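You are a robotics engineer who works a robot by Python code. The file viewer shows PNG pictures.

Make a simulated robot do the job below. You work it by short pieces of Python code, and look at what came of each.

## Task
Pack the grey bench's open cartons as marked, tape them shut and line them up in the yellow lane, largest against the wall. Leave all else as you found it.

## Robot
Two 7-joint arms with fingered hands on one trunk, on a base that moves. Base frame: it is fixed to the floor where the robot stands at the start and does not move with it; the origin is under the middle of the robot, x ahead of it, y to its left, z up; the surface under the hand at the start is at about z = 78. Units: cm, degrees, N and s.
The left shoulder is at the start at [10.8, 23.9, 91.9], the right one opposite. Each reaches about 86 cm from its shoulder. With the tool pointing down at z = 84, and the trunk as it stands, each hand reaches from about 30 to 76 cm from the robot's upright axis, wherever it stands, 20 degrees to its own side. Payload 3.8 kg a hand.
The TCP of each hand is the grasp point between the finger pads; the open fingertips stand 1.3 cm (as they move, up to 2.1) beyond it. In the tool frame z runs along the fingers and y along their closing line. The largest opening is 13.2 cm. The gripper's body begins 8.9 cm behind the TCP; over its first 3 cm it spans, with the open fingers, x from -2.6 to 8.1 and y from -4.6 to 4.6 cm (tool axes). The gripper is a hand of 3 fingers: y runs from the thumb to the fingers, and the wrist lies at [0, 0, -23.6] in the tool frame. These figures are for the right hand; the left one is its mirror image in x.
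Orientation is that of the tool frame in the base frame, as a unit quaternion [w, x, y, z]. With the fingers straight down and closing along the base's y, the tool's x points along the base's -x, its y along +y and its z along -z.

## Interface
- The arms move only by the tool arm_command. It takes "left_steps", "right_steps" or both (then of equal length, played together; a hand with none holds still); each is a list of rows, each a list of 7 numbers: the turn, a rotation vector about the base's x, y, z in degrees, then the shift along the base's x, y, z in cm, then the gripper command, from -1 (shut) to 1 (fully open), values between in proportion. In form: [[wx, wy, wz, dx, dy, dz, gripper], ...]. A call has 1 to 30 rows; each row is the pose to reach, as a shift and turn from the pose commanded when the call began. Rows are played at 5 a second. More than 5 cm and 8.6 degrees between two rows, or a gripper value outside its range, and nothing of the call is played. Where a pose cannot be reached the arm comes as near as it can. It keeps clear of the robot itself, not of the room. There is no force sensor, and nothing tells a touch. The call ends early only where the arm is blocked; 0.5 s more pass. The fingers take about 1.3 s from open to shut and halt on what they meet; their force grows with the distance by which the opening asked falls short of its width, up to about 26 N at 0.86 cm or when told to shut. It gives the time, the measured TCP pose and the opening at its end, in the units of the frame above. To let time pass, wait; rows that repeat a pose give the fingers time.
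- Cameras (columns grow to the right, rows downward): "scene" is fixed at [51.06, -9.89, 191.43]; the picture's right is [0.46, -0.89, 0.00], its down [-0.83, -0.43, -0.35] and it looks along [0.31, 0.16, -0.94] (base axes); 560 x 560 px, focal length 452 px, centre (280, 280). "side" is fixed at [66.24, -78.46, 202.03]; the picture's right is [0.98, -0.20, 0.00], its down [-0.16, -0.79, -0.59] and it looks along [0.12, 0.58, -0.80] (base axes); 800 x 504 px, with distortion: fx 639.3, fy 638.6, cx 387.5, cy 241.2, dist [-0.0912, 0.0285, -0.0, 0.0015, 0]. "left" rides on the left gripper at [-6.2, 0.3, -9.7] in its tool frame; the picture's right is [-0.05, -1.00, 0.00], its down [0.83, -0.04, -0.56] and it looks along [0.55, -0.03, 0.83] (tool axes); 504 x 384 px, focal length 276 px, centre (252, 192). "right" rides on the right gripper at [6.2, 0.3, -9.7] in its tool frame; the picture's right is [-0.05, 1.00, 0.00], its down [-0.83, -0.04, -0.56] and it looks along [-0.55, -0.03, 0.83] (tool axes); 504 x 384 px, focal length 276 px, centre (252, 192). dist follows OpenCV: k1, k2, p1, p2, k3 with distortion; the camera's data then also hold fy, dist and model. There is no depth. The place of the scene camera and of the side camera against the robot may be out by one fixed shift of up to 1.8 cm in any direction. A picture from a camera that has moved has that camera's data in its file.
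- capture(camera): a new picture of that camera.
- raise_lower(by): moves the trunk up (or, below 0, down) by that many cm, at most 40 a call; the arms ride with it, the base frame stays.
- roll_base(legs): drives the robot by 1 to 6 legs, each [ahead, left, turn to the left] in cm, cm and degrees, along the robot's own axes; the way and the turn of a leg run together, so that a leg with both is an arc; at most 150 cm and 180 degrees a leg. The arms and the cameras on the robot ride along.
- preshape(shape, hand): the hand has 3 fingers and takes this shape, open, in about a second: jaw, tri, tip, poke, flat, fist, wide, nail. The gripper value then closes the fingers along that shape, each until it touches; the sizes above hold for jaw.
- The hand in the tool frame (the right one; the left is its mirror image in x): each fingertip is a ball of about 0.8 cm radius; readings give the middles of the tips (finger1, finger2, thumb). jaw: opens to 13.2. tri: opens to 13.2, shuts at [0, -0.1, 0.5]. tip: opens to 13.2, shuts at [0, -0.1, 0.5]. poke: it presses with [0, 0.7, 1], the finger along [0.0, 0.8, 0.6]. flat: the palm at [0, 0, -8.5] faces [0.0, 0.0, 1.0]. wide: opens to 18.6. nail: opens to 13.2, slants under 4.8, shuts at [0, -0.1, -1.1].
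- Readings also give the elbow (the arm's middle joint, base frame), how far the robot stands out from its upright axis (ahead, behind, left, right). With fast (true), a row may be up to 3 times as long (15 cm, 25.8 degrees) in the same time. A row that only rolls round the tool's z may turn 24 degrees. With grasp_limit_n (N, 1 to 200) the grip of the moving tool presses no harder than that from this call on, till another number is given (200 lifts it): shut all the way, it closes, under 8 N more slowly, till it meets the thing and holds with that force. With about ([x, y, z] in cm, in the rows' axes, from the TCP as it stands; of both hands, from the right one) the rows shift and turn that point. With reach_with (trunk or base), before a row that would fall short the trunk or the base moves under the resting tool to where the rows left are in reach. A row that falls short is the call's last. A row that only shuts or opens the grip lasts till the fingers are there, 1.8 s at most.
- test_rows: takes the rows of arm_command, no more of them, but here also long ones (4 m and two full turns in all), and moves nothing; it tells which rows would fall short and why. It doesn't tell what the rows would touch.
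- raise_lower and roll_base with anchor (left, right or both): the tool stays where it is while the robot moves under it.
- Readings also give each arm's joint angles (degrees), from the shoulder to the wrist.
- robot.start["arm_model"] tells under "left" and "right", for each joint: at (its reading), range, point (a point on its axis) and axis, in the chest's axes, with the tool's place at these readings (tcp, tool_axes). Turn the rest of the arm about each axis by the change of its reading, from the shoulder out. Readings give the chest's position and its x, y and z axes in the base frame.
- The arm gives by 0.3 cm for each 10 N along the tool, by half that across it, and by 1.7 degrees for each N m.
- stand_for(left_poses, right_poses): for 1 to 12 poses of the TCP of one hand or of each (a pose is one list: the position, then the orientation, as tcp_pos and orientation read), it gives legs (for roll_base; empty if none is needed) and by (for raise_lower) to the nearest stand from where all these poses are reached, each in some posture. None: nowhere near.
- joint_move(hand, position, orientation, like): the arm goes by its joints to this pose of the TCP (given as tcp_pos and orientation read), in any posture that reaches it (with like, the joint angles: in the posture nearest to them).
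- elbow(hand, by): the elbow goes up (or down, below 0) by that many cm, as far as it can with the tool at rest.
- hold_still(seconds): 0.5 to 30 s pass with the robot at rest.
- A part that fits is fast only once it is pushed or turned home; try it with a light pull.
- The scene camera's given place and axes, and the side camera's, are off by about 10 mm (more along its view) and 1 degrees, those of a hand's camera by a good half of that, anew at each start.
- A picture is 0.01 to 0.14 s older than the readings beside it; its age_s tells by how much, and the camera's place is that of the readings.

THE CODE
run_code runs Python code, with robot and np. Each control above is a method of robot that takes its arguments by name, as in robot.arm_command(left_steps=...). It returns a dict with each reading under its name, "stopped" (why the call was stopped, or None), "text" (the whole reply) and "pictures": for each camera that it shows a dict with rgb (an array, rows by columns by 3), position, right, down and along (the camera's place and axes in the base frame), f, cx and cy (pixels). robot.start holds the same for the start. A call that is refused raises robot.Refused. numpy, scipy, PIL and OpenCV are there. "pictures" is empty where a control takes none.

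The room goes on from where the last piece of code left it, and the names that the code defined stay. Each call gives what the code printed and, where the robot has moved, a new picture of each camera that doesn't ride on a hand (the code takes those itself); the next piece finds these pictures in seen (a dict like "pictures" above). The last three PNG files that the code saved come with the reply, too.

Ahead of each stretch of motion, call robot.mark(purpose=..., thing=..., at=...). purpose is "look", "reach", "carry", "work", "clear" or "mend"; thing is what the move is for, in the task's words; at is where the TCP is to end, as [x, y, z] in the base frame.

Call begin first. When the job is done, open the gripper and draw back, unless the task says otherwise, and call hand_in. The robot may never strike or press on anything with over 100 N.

Request:
begin()

```text
The code runs in /workdir/runs/start0.
clock: 0.0
left_tcp_pos: [36.09, 45.47, 100.25]
left_orientation: [0.0, 0.0, 1.0, 0.001]
left_width: 13.19
left_shape: jaw
left_fingertips: [[-1.23, 7.45, 0.55], [1.18, 7.38, 0.46], [0.07, -7.47, 0.37]]
left_joint angles: [71.4, 140.4, -17.9, 95.4, -45.6, 106.2, -80.9]
left_elbow: [8.49, 47.8, 113.41]
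right_tcp_pos: [43.88, -0.67, 96.46]
right_orientation: [0.001, 0.0, 1.0, 0.0]
right_width: 13.2
right_shape: jaw
right_fingertips: [[1.21, 7.35, 0.45], [-1.2, 7.35, 0.49], [-0.08, -7.49, 0.35]]
right_joint angles: [143.7, 43.1, -56.1, 92.5, 113.3, -115.2, 0.2]
right_elbow: [41.44, -27.37, 106.08]
trunk travel left (down, up): [-22.5, 25.7]
robot x, y, heading: [-0.12, 0.24, 0.2]
stands out: [50.0, 30.1, 54.9, 33.9]
chest position: [6.9, 0.02, 93.07]
chest axes: [[0.8015, 0.0, -0.598], [0.0, 1.0, 0.0], [0.598, 0.0, 0.8015]]
at 0 s; pictures: scene, side
```

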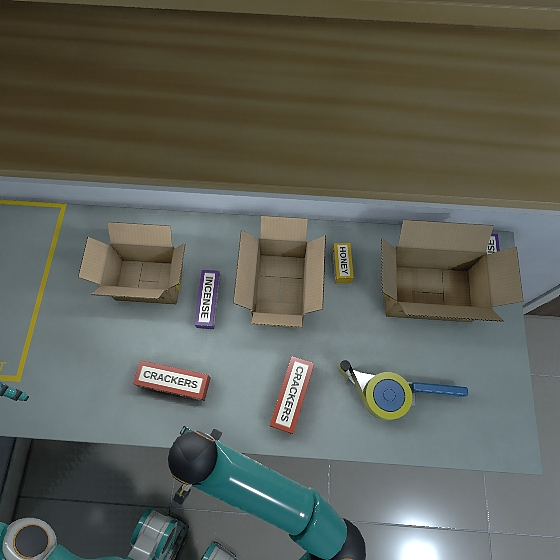

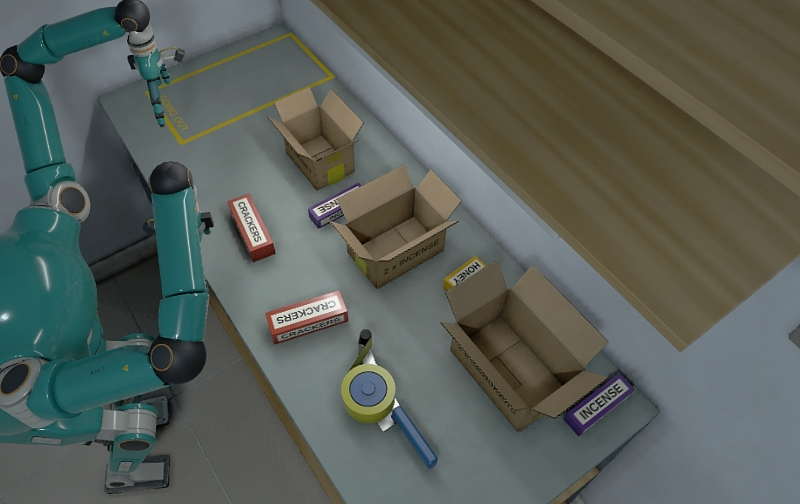

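```python
import numpy as np, cv2, json
from PIL import Image
print(robot.start.keys())
for k,v in robot.start.items():
    if k not in('pictures','text'): print(k, v)
for k,v in robot.start['pictures'].items():
    print(k, {a:b for a,b in v.items() if a!='rgb'})
def save(img,name,scale=1,box=None):
    if box is not None: img=img[box[1]:box[3],box[0]:box[2]]
    im=Image.fromarray(img)
    if scale!=1: im=im.resize((int(im.width*scale),int(im.height*scale)),Image.LANCZOS)
    im.save(name)
P0=robot.start['pictures']
save(P0['scene']['rgb'],'a.png',3,(0,170,560,490))
save(P0['side']['rgb'],'b.png',3,(200,60,680,480))
r=robot.capture(camera='left'); print(r['text'])
L=r['pictures']['left']
r=robot.capture(camera='right'); R=r['pictures']['right']
save(np.hstack([L['rgb'],R['rgb']]),'c.png',1.6)
print([x for x in dir(robot) if not x.startswith('_')])
```

```text
dict_keys(['stopped', 'text', 'clock', 'left_tcp_pos', 'left_orientation', 'left_width', 'left_shape', 'left_fingertips', 'left_joint angles', 'left_elbow', 'right_tcp_pos', 'right_orientation', 'right_width', 'right_shape', 'right_fingertips', 'right_joint angles', 'right_elbow', 'trunk travel left (down, up)', 'robot x, y, heading', 'stands out', 'chest position', 'chest axes', 'pictures', 'arm_model'])
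stopped None
clock 0.0
left_tcp_pos [36.09, 45.47, 100.25]
left_orientation [0.0, 0.0, 1.0, 0.001]
left_width 13.19
left_shape jaw
left_fingertips [[-1.23, 7.45, 0.55], [1.18, 7.38, 0.46], [0.07, -7.47, 0.37]]
left_joint angles [71.4, 140.4, -17.9, 95.4, -45.6, 106.2, -80.9]
left_elbow [8.49, 47.8, 113.41]
right_tcp_pos [43.88, -0.67, 96.46]
right_orientation [0.001, 0.0, 1.0, 0.0]
right_width 13.2
right_shape jaw
right_fingertips [[1.21, 7.35, 0.45], [-1.2, 7.35, 0.49], [-0.08, -7.49, 0.35]]
right_joint angles [143.7, 43.1, -56.1, 92.5, 113.3, -115.2, 0.2]
right_elbow [41.44, -27.37, 106.08]
trunk travel left (down, up) [-22.5, 25.7]
robot x, y, heading [-0.12, 0.24, 0.2]
stands out [50.0, 30.1, 54.9, 33.9]
chest position [6.9, 0.02, 93.07]
chest axes [[0.8015, 0.0, -0.598], [0.0, 1.0, 0.0], [0.598, 0.0, 0.8015]]
arm_model {'left': {'at': [71.4, 140.44, -17.9, 95.38, -45.6, 106.18, -80.94], 'range': [[-66.0, 170.0], [-23.0, 147.0], [-147.0, 147.0], [2.0, 144.0], [-164.0, 164.0], [-115.0, 115.0], [-172.0, 172.0]], 'point': [[2.0, 17.39, 0.0], [3.93, 23.88, 1.33], [-1.09, 31.11, 5.33], [-11.2, 47.73, 17.15], [-6.93, 48.47, 26.13], [5.08, 45.41, 42.13], [8.37, 45.41, 37.72]], 'axis': [[0.0, -0.9553, -0.2955], [0.3189, -0.2801, 0.9054], [0.5197, -0.7472, -0.4142], [0.6562, 0.6596, -0.3665], [-0.5934, 0.151, -0.7906], [0.1261, 0.9876, 0.0939], [-0.5981, 0.0001, 0.8014]], 'slides': [False, False, False, False, False, False, False], 'tcp': [19.21, 45.41, 23.18], 'tool_axes': [[-0.8014, -0.0002, -0.5981], [-0.0001, 1.0, -0.0002], [0.5981, -0.0001, -0.8014]]}, 'right': {'at': [143.73, 43.14, -56.12, 92.47, 113.25, -115.17, 0.18], 'range': [[-66.0, 170.0], [-23.0, 147.0], [-147.0, 147.0], [2.0, 144.0], [-164.0, 164.0], [-115.0, 115.0], [-172.0, 172.0]], 'point': [[2.0, -17.39, 0.0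], [3.21, -23.2, 3.52], [8.35, -25.17, 11.47], [19.66, -27.12, 31.12], [18.76, -18.99, 36.82], [13.55, -0.67, 43.68], [16.85, -0.67, 39.27]], 'axis': [[0.0, -0.9553, 0.2955], [0.8062, -0.1748, -0.5652], [0.532, -0.2038, 0.8219], [-0.8137, -0.3918, 0.4295], [-0.2571, 0.9052, 0.3385], [0.8003, 0.0031, 0.5996], [0.5996, -0.0002, -0.8003]], 'slides': [False, False, False, False, False, False, False], 'tcp': [27.73, -0.67, 24.76], 'tool_axes': [[-0.8003, 0.0001, -0.5996], [0.0002, 1.0, -0.0001], [0.5996, -0.0002, -0.8003]]}}
scene {'position': array([ 51.06,  -9.89, 191.43]), 'right': array([ 0.4638, -0.8859,  0.    ]), 'down': array([-0.8285, -0.4337, -0.3542]), 'along': array([ 0.3138,  0.1643, -0.9352]), 'f': 452.1, 'cx': 280.0, 'cy': 280.0, 'age_s': 0.057}
right {'position': array([ 37.68,  -0.34, 106.2 ]), 'right': array([0.0522, 0.9986, 0.0014]), 'down': array([ 0.8295, -0.0441,  0.5568]), 'along': array([ 0.556 , -0.0279, -0.8307]), 'f': 276.3, 'cx': 252.0, 'cy': 192.0, 'age_s': 0.046}
left {'position': array([ 42.41,  45.8 , 110.06]), 'right': array([ 0.0534, -0.9985,  0.0014]), 'down': array([-0.8308, -0.0437,  0.5549]), 'along': array([-0.554 , -0.0308, -0.8319]), 'f': 276.3, 'cx': 252.0, 'cy': 192.0, 'age_s': 0.051}
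side {'position': array([ 66.24, -78.46, 202.03]), 'right': array([ 0.9807, -0.1954,  0.    ]), 'down': array([-0.1573, -0.7894, -0.5934]), 'along': array([ 0.116 ,  0.5819, -0.8049]), 'f': 639.3, 'cx': 387.5, 'cy': 241.2, 'fy': 638.6, 'dist': array([-0.0912,  0.0285, -0.    ,  0.0015,  0.    ]), 'model': 'radial', 'age_s': 0.088}
taken
['Refused', 'start']
at 0 s; pictures: a.png, b.png, c.png
```

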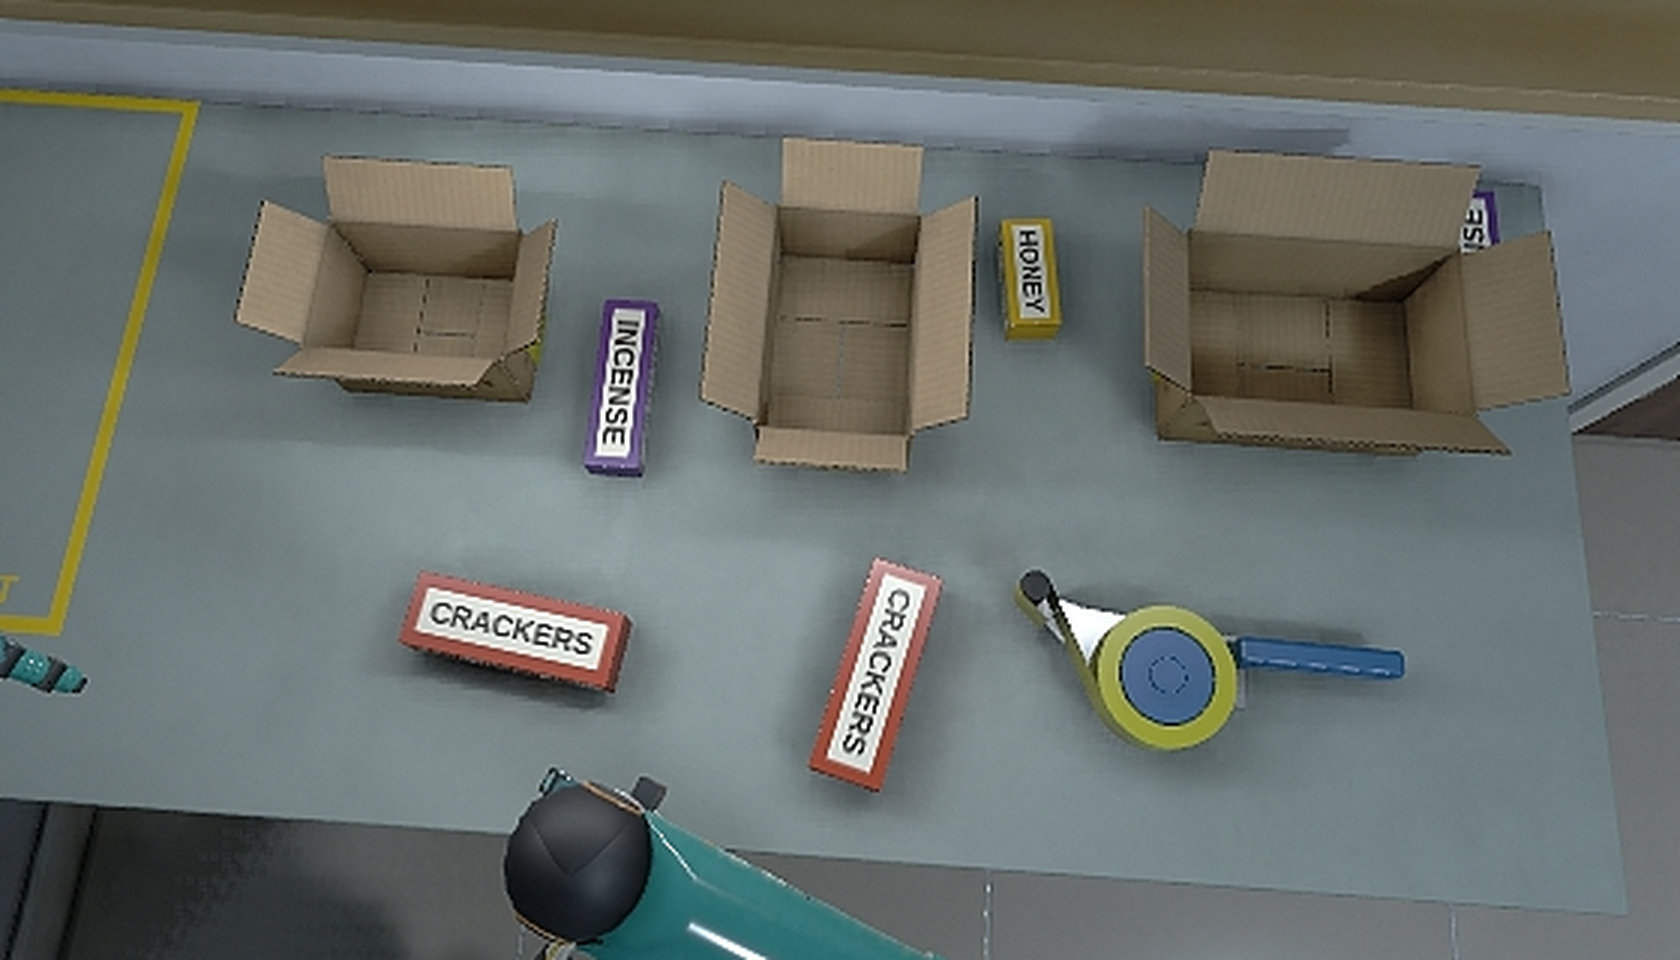

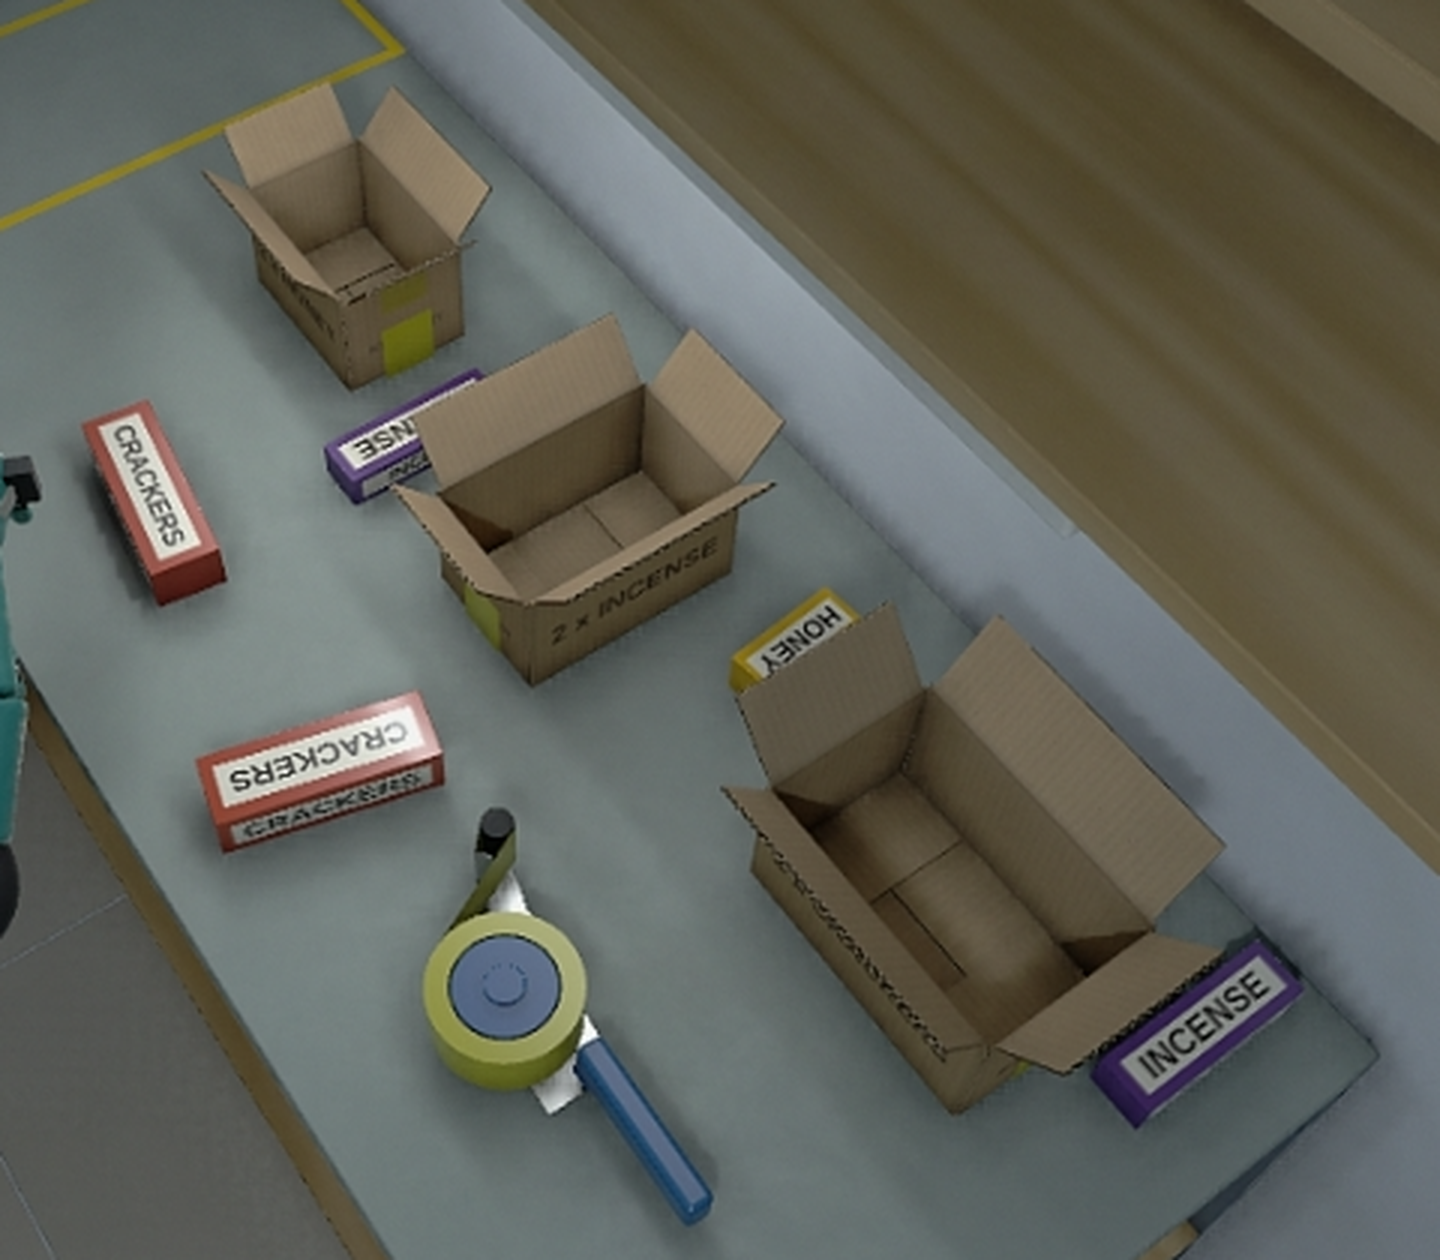

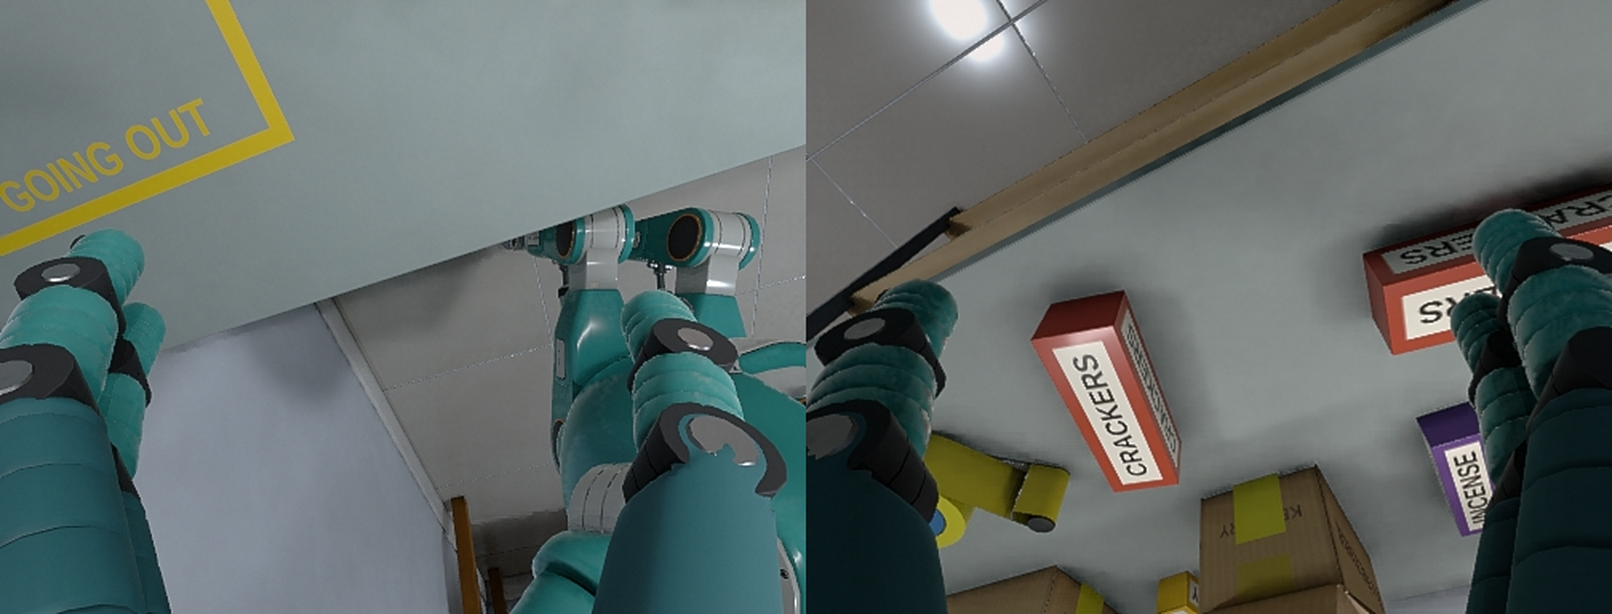

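```python
S0=P0['scene']; D0=P0['side']
def tile(imgs,w=None):
    h=max(i.shape[0] for i in imgs)
    return np.hstack([np.pad(i,((0,h-i.shape[0]),(0,0),(0,0))) for i in imgs])
def crop(img,box,s):
    c=img[box[1]:box[3],box[0]:box[2]]
    return cv2.resize(c,None,fx=s,fy=s,interpolation=cv2.INTER_CUBIC)
def gam(i,g=0.7): return (255*(i/255.)**g).astype(np.uint8)
save(gam(tile([crop(D0['rgb'],(260,80,370,200),7),crop(D0['rgb'],(430,310,550,440),6.5)])),'a.png')
save(gam(tile([crop(S0['rgb'],(330,345,480,435),7),crop(D0['rgb'],(330,320,450,475),5)])),'b.png')
save(gam(np.ascontiguousarray(crop(R['rgb'],(60,250,400,384),4.5)[::-1,::-1])),'c.png')
```

```text
at 0 s; pictures: a.png, b.png, c.png
```

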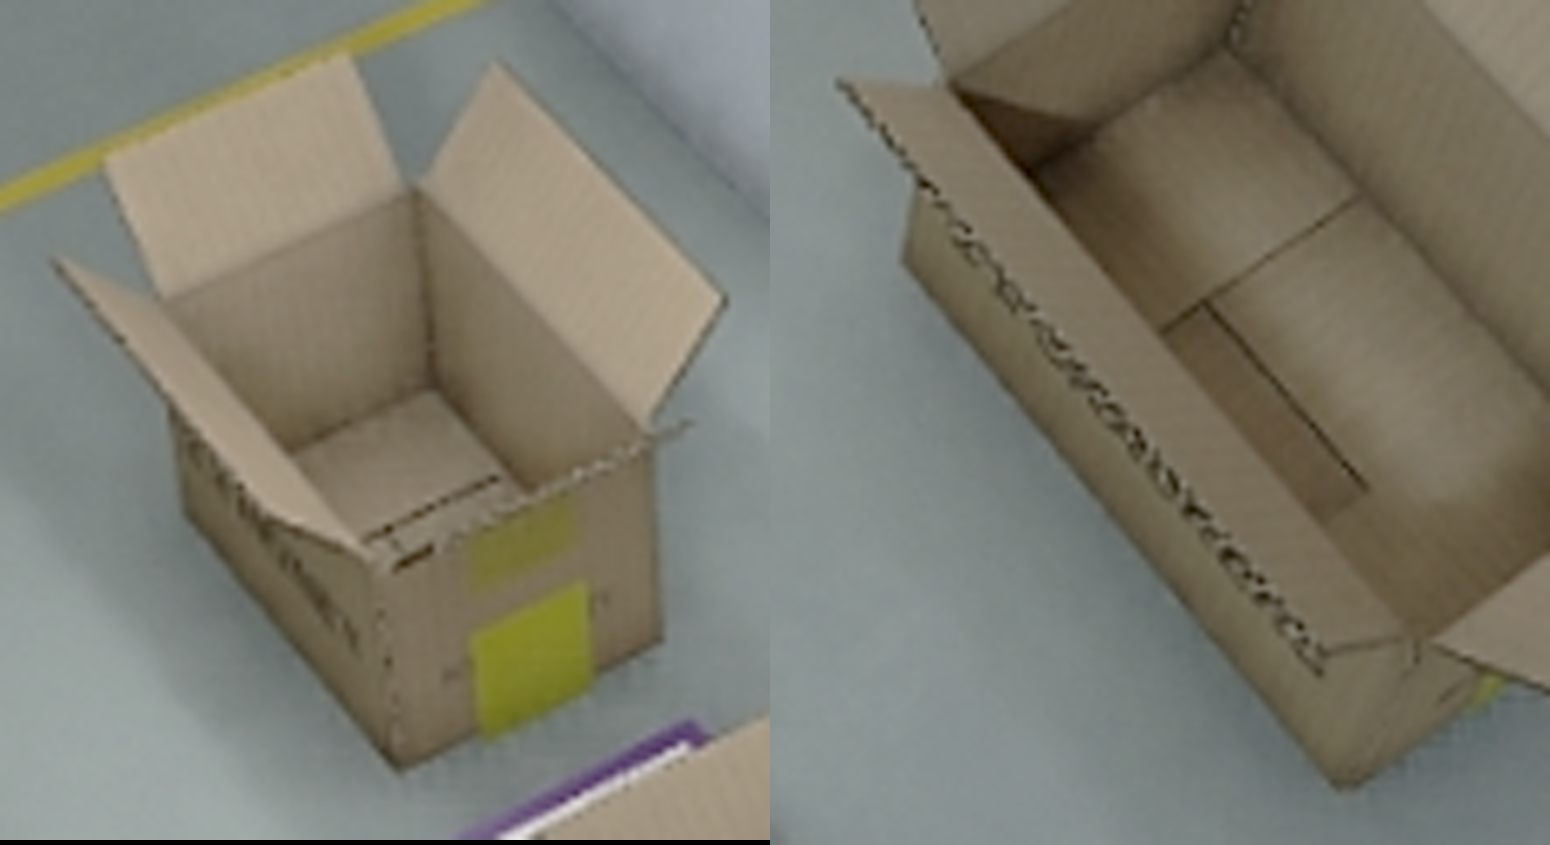

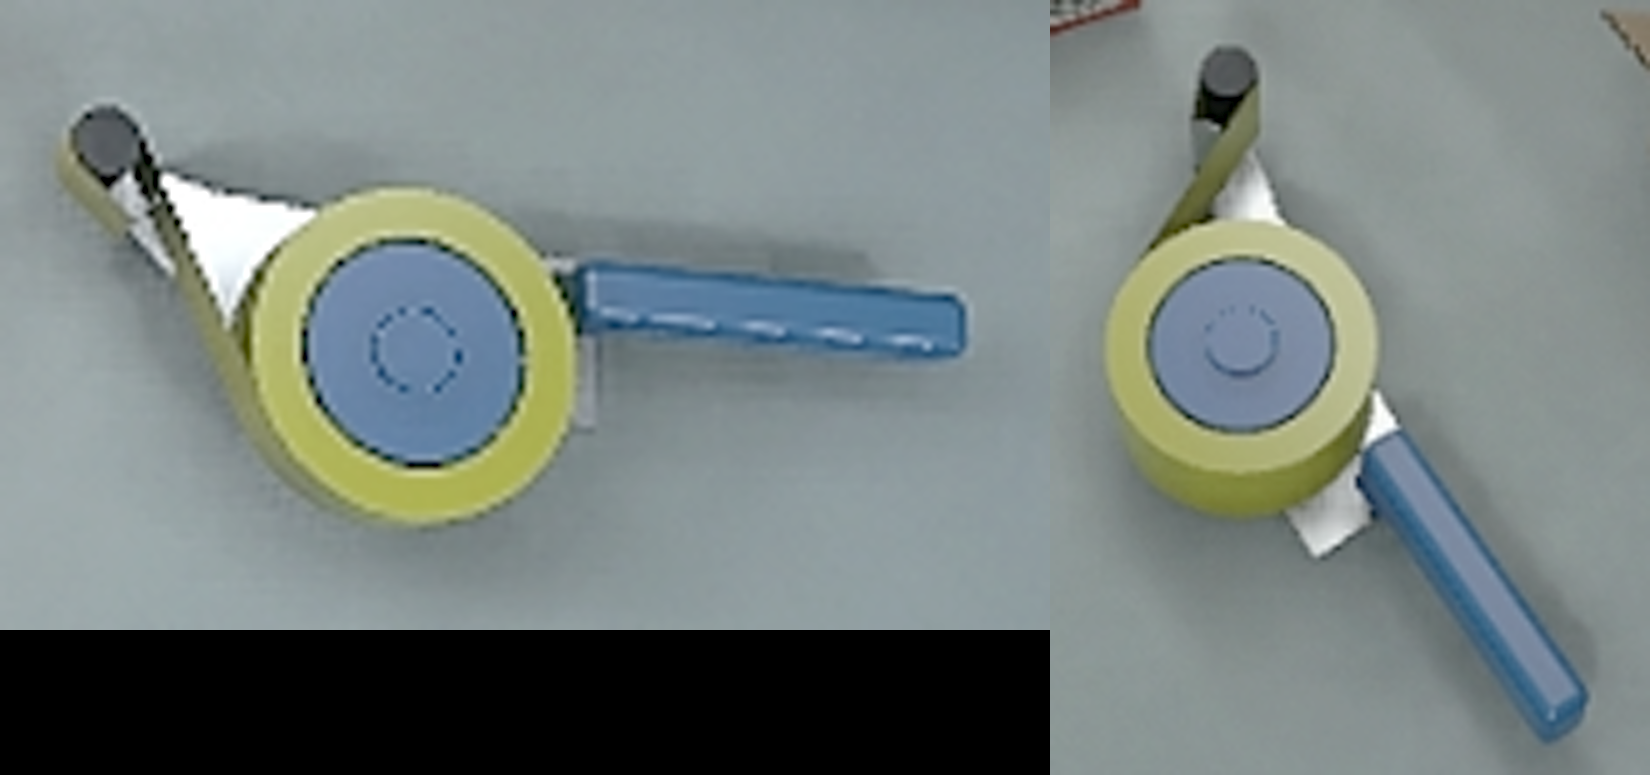

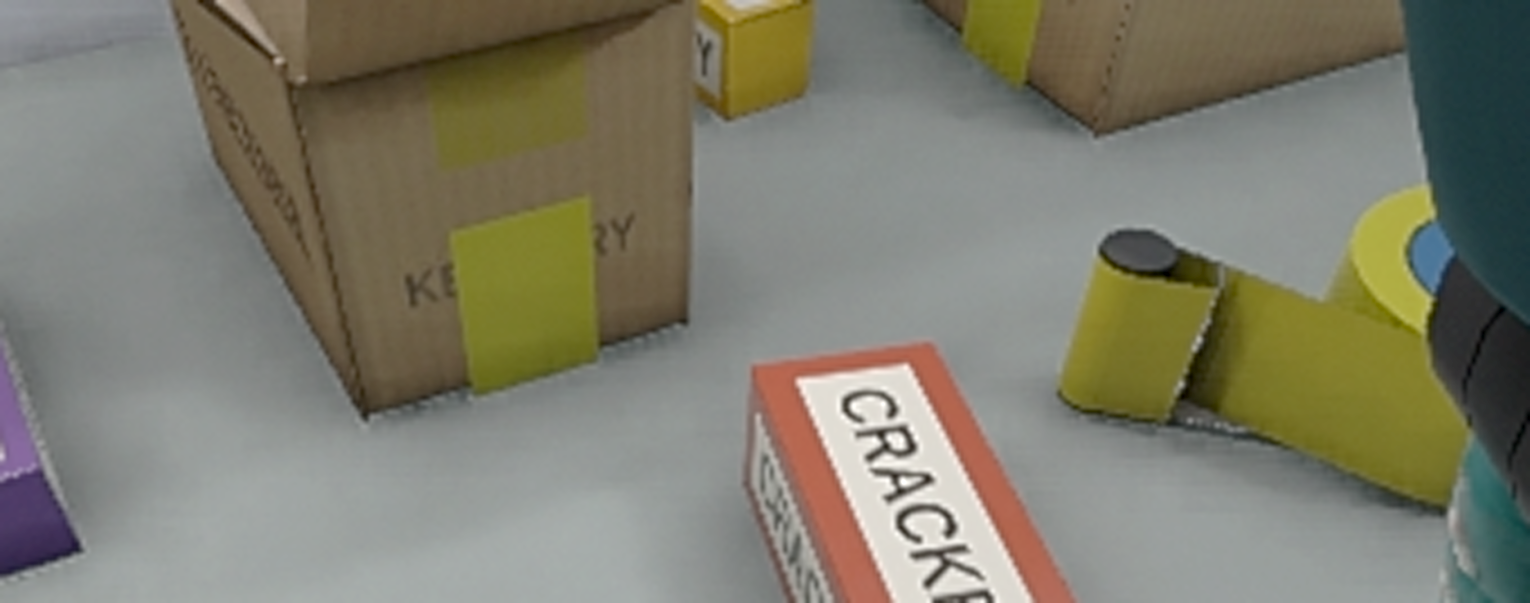

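```python
from scipy.spatial.transform import Rotation as Rot
from scipy.optimize import least_squares
np.set_printoptions(precision=2,suppress=True,linewidth=150)
def camR(c): 
    M=np.array([c['right'],c['down'],c['along']],float)
    u,_,vt=np.linalg.svd(M); return u@vt
def proj(c,P):
    P=np.atleast_2d(np.array(P,float))
    q=(P-c['position'])@camR(c).T
    x=q[:,0]/q[:,2]; y=q[:,1]/q[:,2]
    if 'dist' in c:
        k1,k2,p1,p2,k3=c['dist']; r2=x*x+y*y; k=1+k1*r2+k2*r2*r2+k3*r2**3
        x,y=x*k+2*p1*x*y+p2*(r2+2*x*x), y*k+p1*(r2+2*y*y)+2*p2*x*y
    return np.stack([c['f']*x+c['cx'],c.get('fy',c['f'])*y+c['cy']],1)
def ray(c,px):
    x=(px[0]-c['cx'])/c['f']; y=(px[1]-c['cy'])/c.get('fy',c['f'])
    if 'dist' in c:
        x,y=cv2.undistortPoints(np.array([[[x,y]]],float),np.eye(3),np.array(c['dist'],float))[0,0]
    d=camR(c).T@np.array([x,y,1.]); return np.array(c['position'],float),d/np.linalg.norm(d)
def onz(c,px,z):
    o,d=ray(c,px); return o+d*(z-o[2])/d[2]
def tri(*obs):
    A=np.zeros((3,3));b=np.zeros(3); rs=[ray(c,p) for c,p in obs]
    for o,d in rs:
        M=np.eye(3)-np.outer(d,d);A+=M;b+=M@o
    X=np.linalg.solve(A,b)
    return X,[round(float(np.linalg.norm(np.cross(X-o,d))),2) for o,d in rs]
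s=lambda x,y:(x/3,170+y/3)
d=lambda x,y:(200+x/3,60+y/3)
pairs={
'lane_far_r':(s(200,102),d(405,50)),
'lane_near_r':(s(60,634),(183,143)),
'bench_far_r':(s(1540,186),d(1378,1055)),
'cr1_a':(s(420,572),d(148,401)),'cr1_b':(s(631,614),d(219,550)),'cr1_c':(s(614,690),d(151,574)),'cr1_d':(s(400,644),d(83,424)),
'cr2_a':(s(875,558),d(419,691)),'cr2_b':(s(942,577),d(442,753)),'cr2_c':(s(881,792),d(216,825)),'cr2_d':(s(809,771),d(198,760)),
'sm_rimFL':(s(329,221),d(358,139)),'sm_rimFR':(s(521,231),d(459,243)),'sm_rimNL':(s(305,345),d(252,190)),'sm_botNR':(s(529,401),d(353,390)),
'sm_flapF_L':(s(324,156),d(393,86)),'sm_flapF_R':(s(513,168),d(491,188)),'sm_flapL_F':(s(263,201),d(330,83)),'sm_flapL_N':(s(237,319),d(225,126)),'sm_flapN_L':(s(274,375),d(203,171)),
'md_rimFL':(s(779,206),d(644,384)),'md_rimNL':(s(757,423),d(440,493)),'md_flapF_L':(s(783,139),d(692,329)),'md_flapF_R':(s(923,146),d(784,423)),'md_flapL_F':(s(724,182),d(612,313)),'md_flapL_N':(s(701,399),d(407,405)),'md_flapR_F':(s(977,197),d(776,484)),'md_flapN_L':(s(754,462),d(391,485)),
'lg_rimFL':(s(1191,230),d(926,688)),'lg_rimFR':(s(1460,250),d(1152,929)),'lg_rimNL':(s(1192,393),d(773,790)),'lg_flapF_L':(s(1210,151),d(1000,615)),'lg_flapF_R':(s(1480,167),d(1225,846)),'lg_flapL_F':(s(1145,207),d(889,602)),'lg_flapL_N':(s(1145,365),d(736,696)),'lg_flapR_N':(s(1570,394),d(1064,1074)),'lg_botNL':(s(1159,438),d(751,870)),'lg_flapN_L':(s(1213,425),d(722,788)),
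'roller':(s(1035,585),d(497,824)),'hub':(s(1168,676),d(505,985)),
'inc2_FR':(s(1494,192),d(1303,985)),
}
for k,(a,b) in pairs.items():
    X,e=tri((S0,a),(D0,b)); print(k,X,e)
```

```text
lane_far_r [80.98 74.66 78.14] [0.39, 0.39]
lane_near_r [35.73 53.8  79.35] [0.02, 0.02]
bench_far_r [131.79 -41.54  76.87] [0.93, 0.93]
cr1_a [53.13 29.62 81.92] [0.4, 0.4]
cr1_b [57.85 12.53 82.81] [0.63, 0.63]
cr1_c [52.39 10.63 83.54] [0.43, 0.43]
cr1_d [47.69 27.66 82.48] [0.33, 0.33]
cr2_a [71.07 -2.49 81.75] [0.56, 0.56]
cr2_b [72.04 -8.03 81.84] [0.72, 0.72]
cr2_c [ 55.27 -11.07  82.19] [0.52, 0.52]
cr2_d [54.26 -5.43 81.9 ] [0.33, 0.33]
sm_rimFL [73.95 50.2  88.89] [0.38, 0.38]
sm_rimFR [80.48 35.38 89.25] [0.38, 0.38]
sm_rimNL [64.1  45.65 88.76] [0.27, 0.27]
sm_botNR [70.14 30.95 78.01] [0.45, 0.45]
sm_flapF_L [77.51 51.28 93.38] [0.4, 0.4]
sm_flapF_R [83.65 37.09 93.36] [0.46, 0.46]
sm_flapL_F [72.21 53.98 92.32] [0.32, 0.32]
sm_flapL_N [62.77 49.11 93.27] [0.34, 0.34]
sm_flapN_L [60.42 43.9  93.21] [0.28, 0.28]
md_rimFL [92.32 17.56 89.01] [0.55, 0.55]
md_rimNL [75.   10.15 88.7 ] [0.54, 0.54]
md_flapF_L [96.32 19.17 92.76] [0.51, 0.51]
md_flapF_R [100.92   8.66  92.78] [0.64, 0.64]
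md_flapL_F [90.4  21.32 93.48] [0.47, 0.47]
md_flapL_N [73.29 13.49 95.29] [0.38, 0.38]
md_flapR_F [98.6   2.71 93.33] [0.56, 0.56]
md_flapN_L [71.25  8.03 93.18] [0.47, 0.47]
lg_rimFL [105.54 -13.82  89.62] [0.87, 0.87]
lg_rimFR [114.47 -34.1   89.12] [0.8, 0.8]
lg_rimNL [ 93.01 -19.29  88.9 ] [0.66, 0.66]
lg_flapF_L [110.26 -12.24  94.68] [0.58, 0.58]
lg_flapF_R [118.72 -31.86  94.7 ] [0.73, 0.73]
lg_flapL_F [103.25  -9.6   94.56] [0.65, 0.65]
lg_flapL_N [ 91.16 -14.8   94.36] [0.65, 0.65]
lg_flapR_N [103.69 -43.93  94.43] [0.74, 0.74]
lg_botNL [ 92.49 -19.37  77.51] [0.75, 0.75]
lg_flapN_L [ 88.86 -21.21  94.35] [0.94, 0.94]
roller [ 74.82 -14.9   82.6 ] [0.66, 0.66]
hub [ 73.16 -27.04  82.87] [0.63, 0.63]
inc2_FR [126.68 -36.95  80.74] [0.79, 0.79]
at 0 s; pictures: none, as the robot has not moved
```

```python
def Rq(q): return Rot.from_quat([q[1],q[2],q[3],q[0]]).as_matrix()
def qR(M):
    q=Rot.from_matrix(M).as_quat(); return [float(q[3]),float(q[0]),float(q[1]),float(q[2])]
def tips(st,h):
    return np.array(st[h+'_tcp_pos'])+np.array(st[h+'_fingertips'])@Rq(st[h+'_orientation']).T
def view(c,box,sc,pts=None,segs=None,g=0.75,grid=True,step=None):
    x0,y0,x1,y1=[int(v) for v in box]
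    H,W=c['rgb'].shape[:2]; x0=max(x0,0);y0=max(y0,0);x1=min(x1,W);y1=min(y1,H)
    im=gam(crop(c['rgb'],(x0,y0,x1,y1),sc),g).copy()
    f=lambda p:(int(round((p[0]-x0)*sc*16)),int(round((p[1]-y0)*sc*16)))
    if segs is not None:
        for a,b in segs:
            a=np.array(a,float);b=np.array(b,float)
            Q=a+(b-a)*np.linspace(0,1,8)[:,None]
            if (((Q-c['position'])@np.array(c['along']))<1).any(): continue
            pp=proj(c,Q)
            if np.abs(pp).max()>3000: continue
            for i in range(7): cv2.line(im,f(pp[i]),f(pp[i+1]),(255,0,0),1,cv2.LINE_AA,4)
    if pts is not None:
        for p in proj(c,pts):
            if np.abs(p).max()<3000: cv2.circle(im,f(p),3*16,(255,0,255),1,cv2.LINE_AA,4)
    if grid:
        st=step or (10 if sc>=5 else 20 if sc>=2.5 else 50)
        for x in range((x0//st+1)*st,x1,st):
            X=int((x-x0)*sc); cv2.line(im,(X,0),(X,8),(255,255,0),1); cv2.putText(im,str(x),(X-12,20),0,0.4,(255,255,0),1)
        for y in range((y0//st+1)*st,y1,st):
            Y=int((y-y0)*sc); cv2.line(im,(0,Y),(8,Y),(255,255,0),1); cv2.putText(im,str(y),(10,Y+4),0,0.4,(255,255,0),1)
    return im
st0=robot.start
T=np.vstack([tips(st0,'left'),tips(st0,'right')])
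print(proj(D0,T),proj(S0,T))
save(tile([view(D0,(110,0,210,140),7,T),view(D0,(130,160,230,300),7,T)]),'a.png')
save(tile([view(S0,(0,360,60,430),8,T),view(S0,(150,410,240,520),8,T)]),'b.png')
save(tile([view(L,(0,0,504,384),1.8,T[:3]),view(R,(0,0,504,384),1.8,T[3:])]),'c.png')
```

```text
[[169.15  85.88]
 [159.29  87.17]
 [162.43 127.17]
 [196.98 238.37]
 [208.54 236.66]
 [205.12 296.82]] [[-25.51 361.9 ]
 [-33.62 372.59]
 [ 28.42 402.84]
 [186.01 449.87]
 [192.45 438.42]
 [254.99 481.66]]
at 0 s; pictures: a.png, b.png, c.png
```

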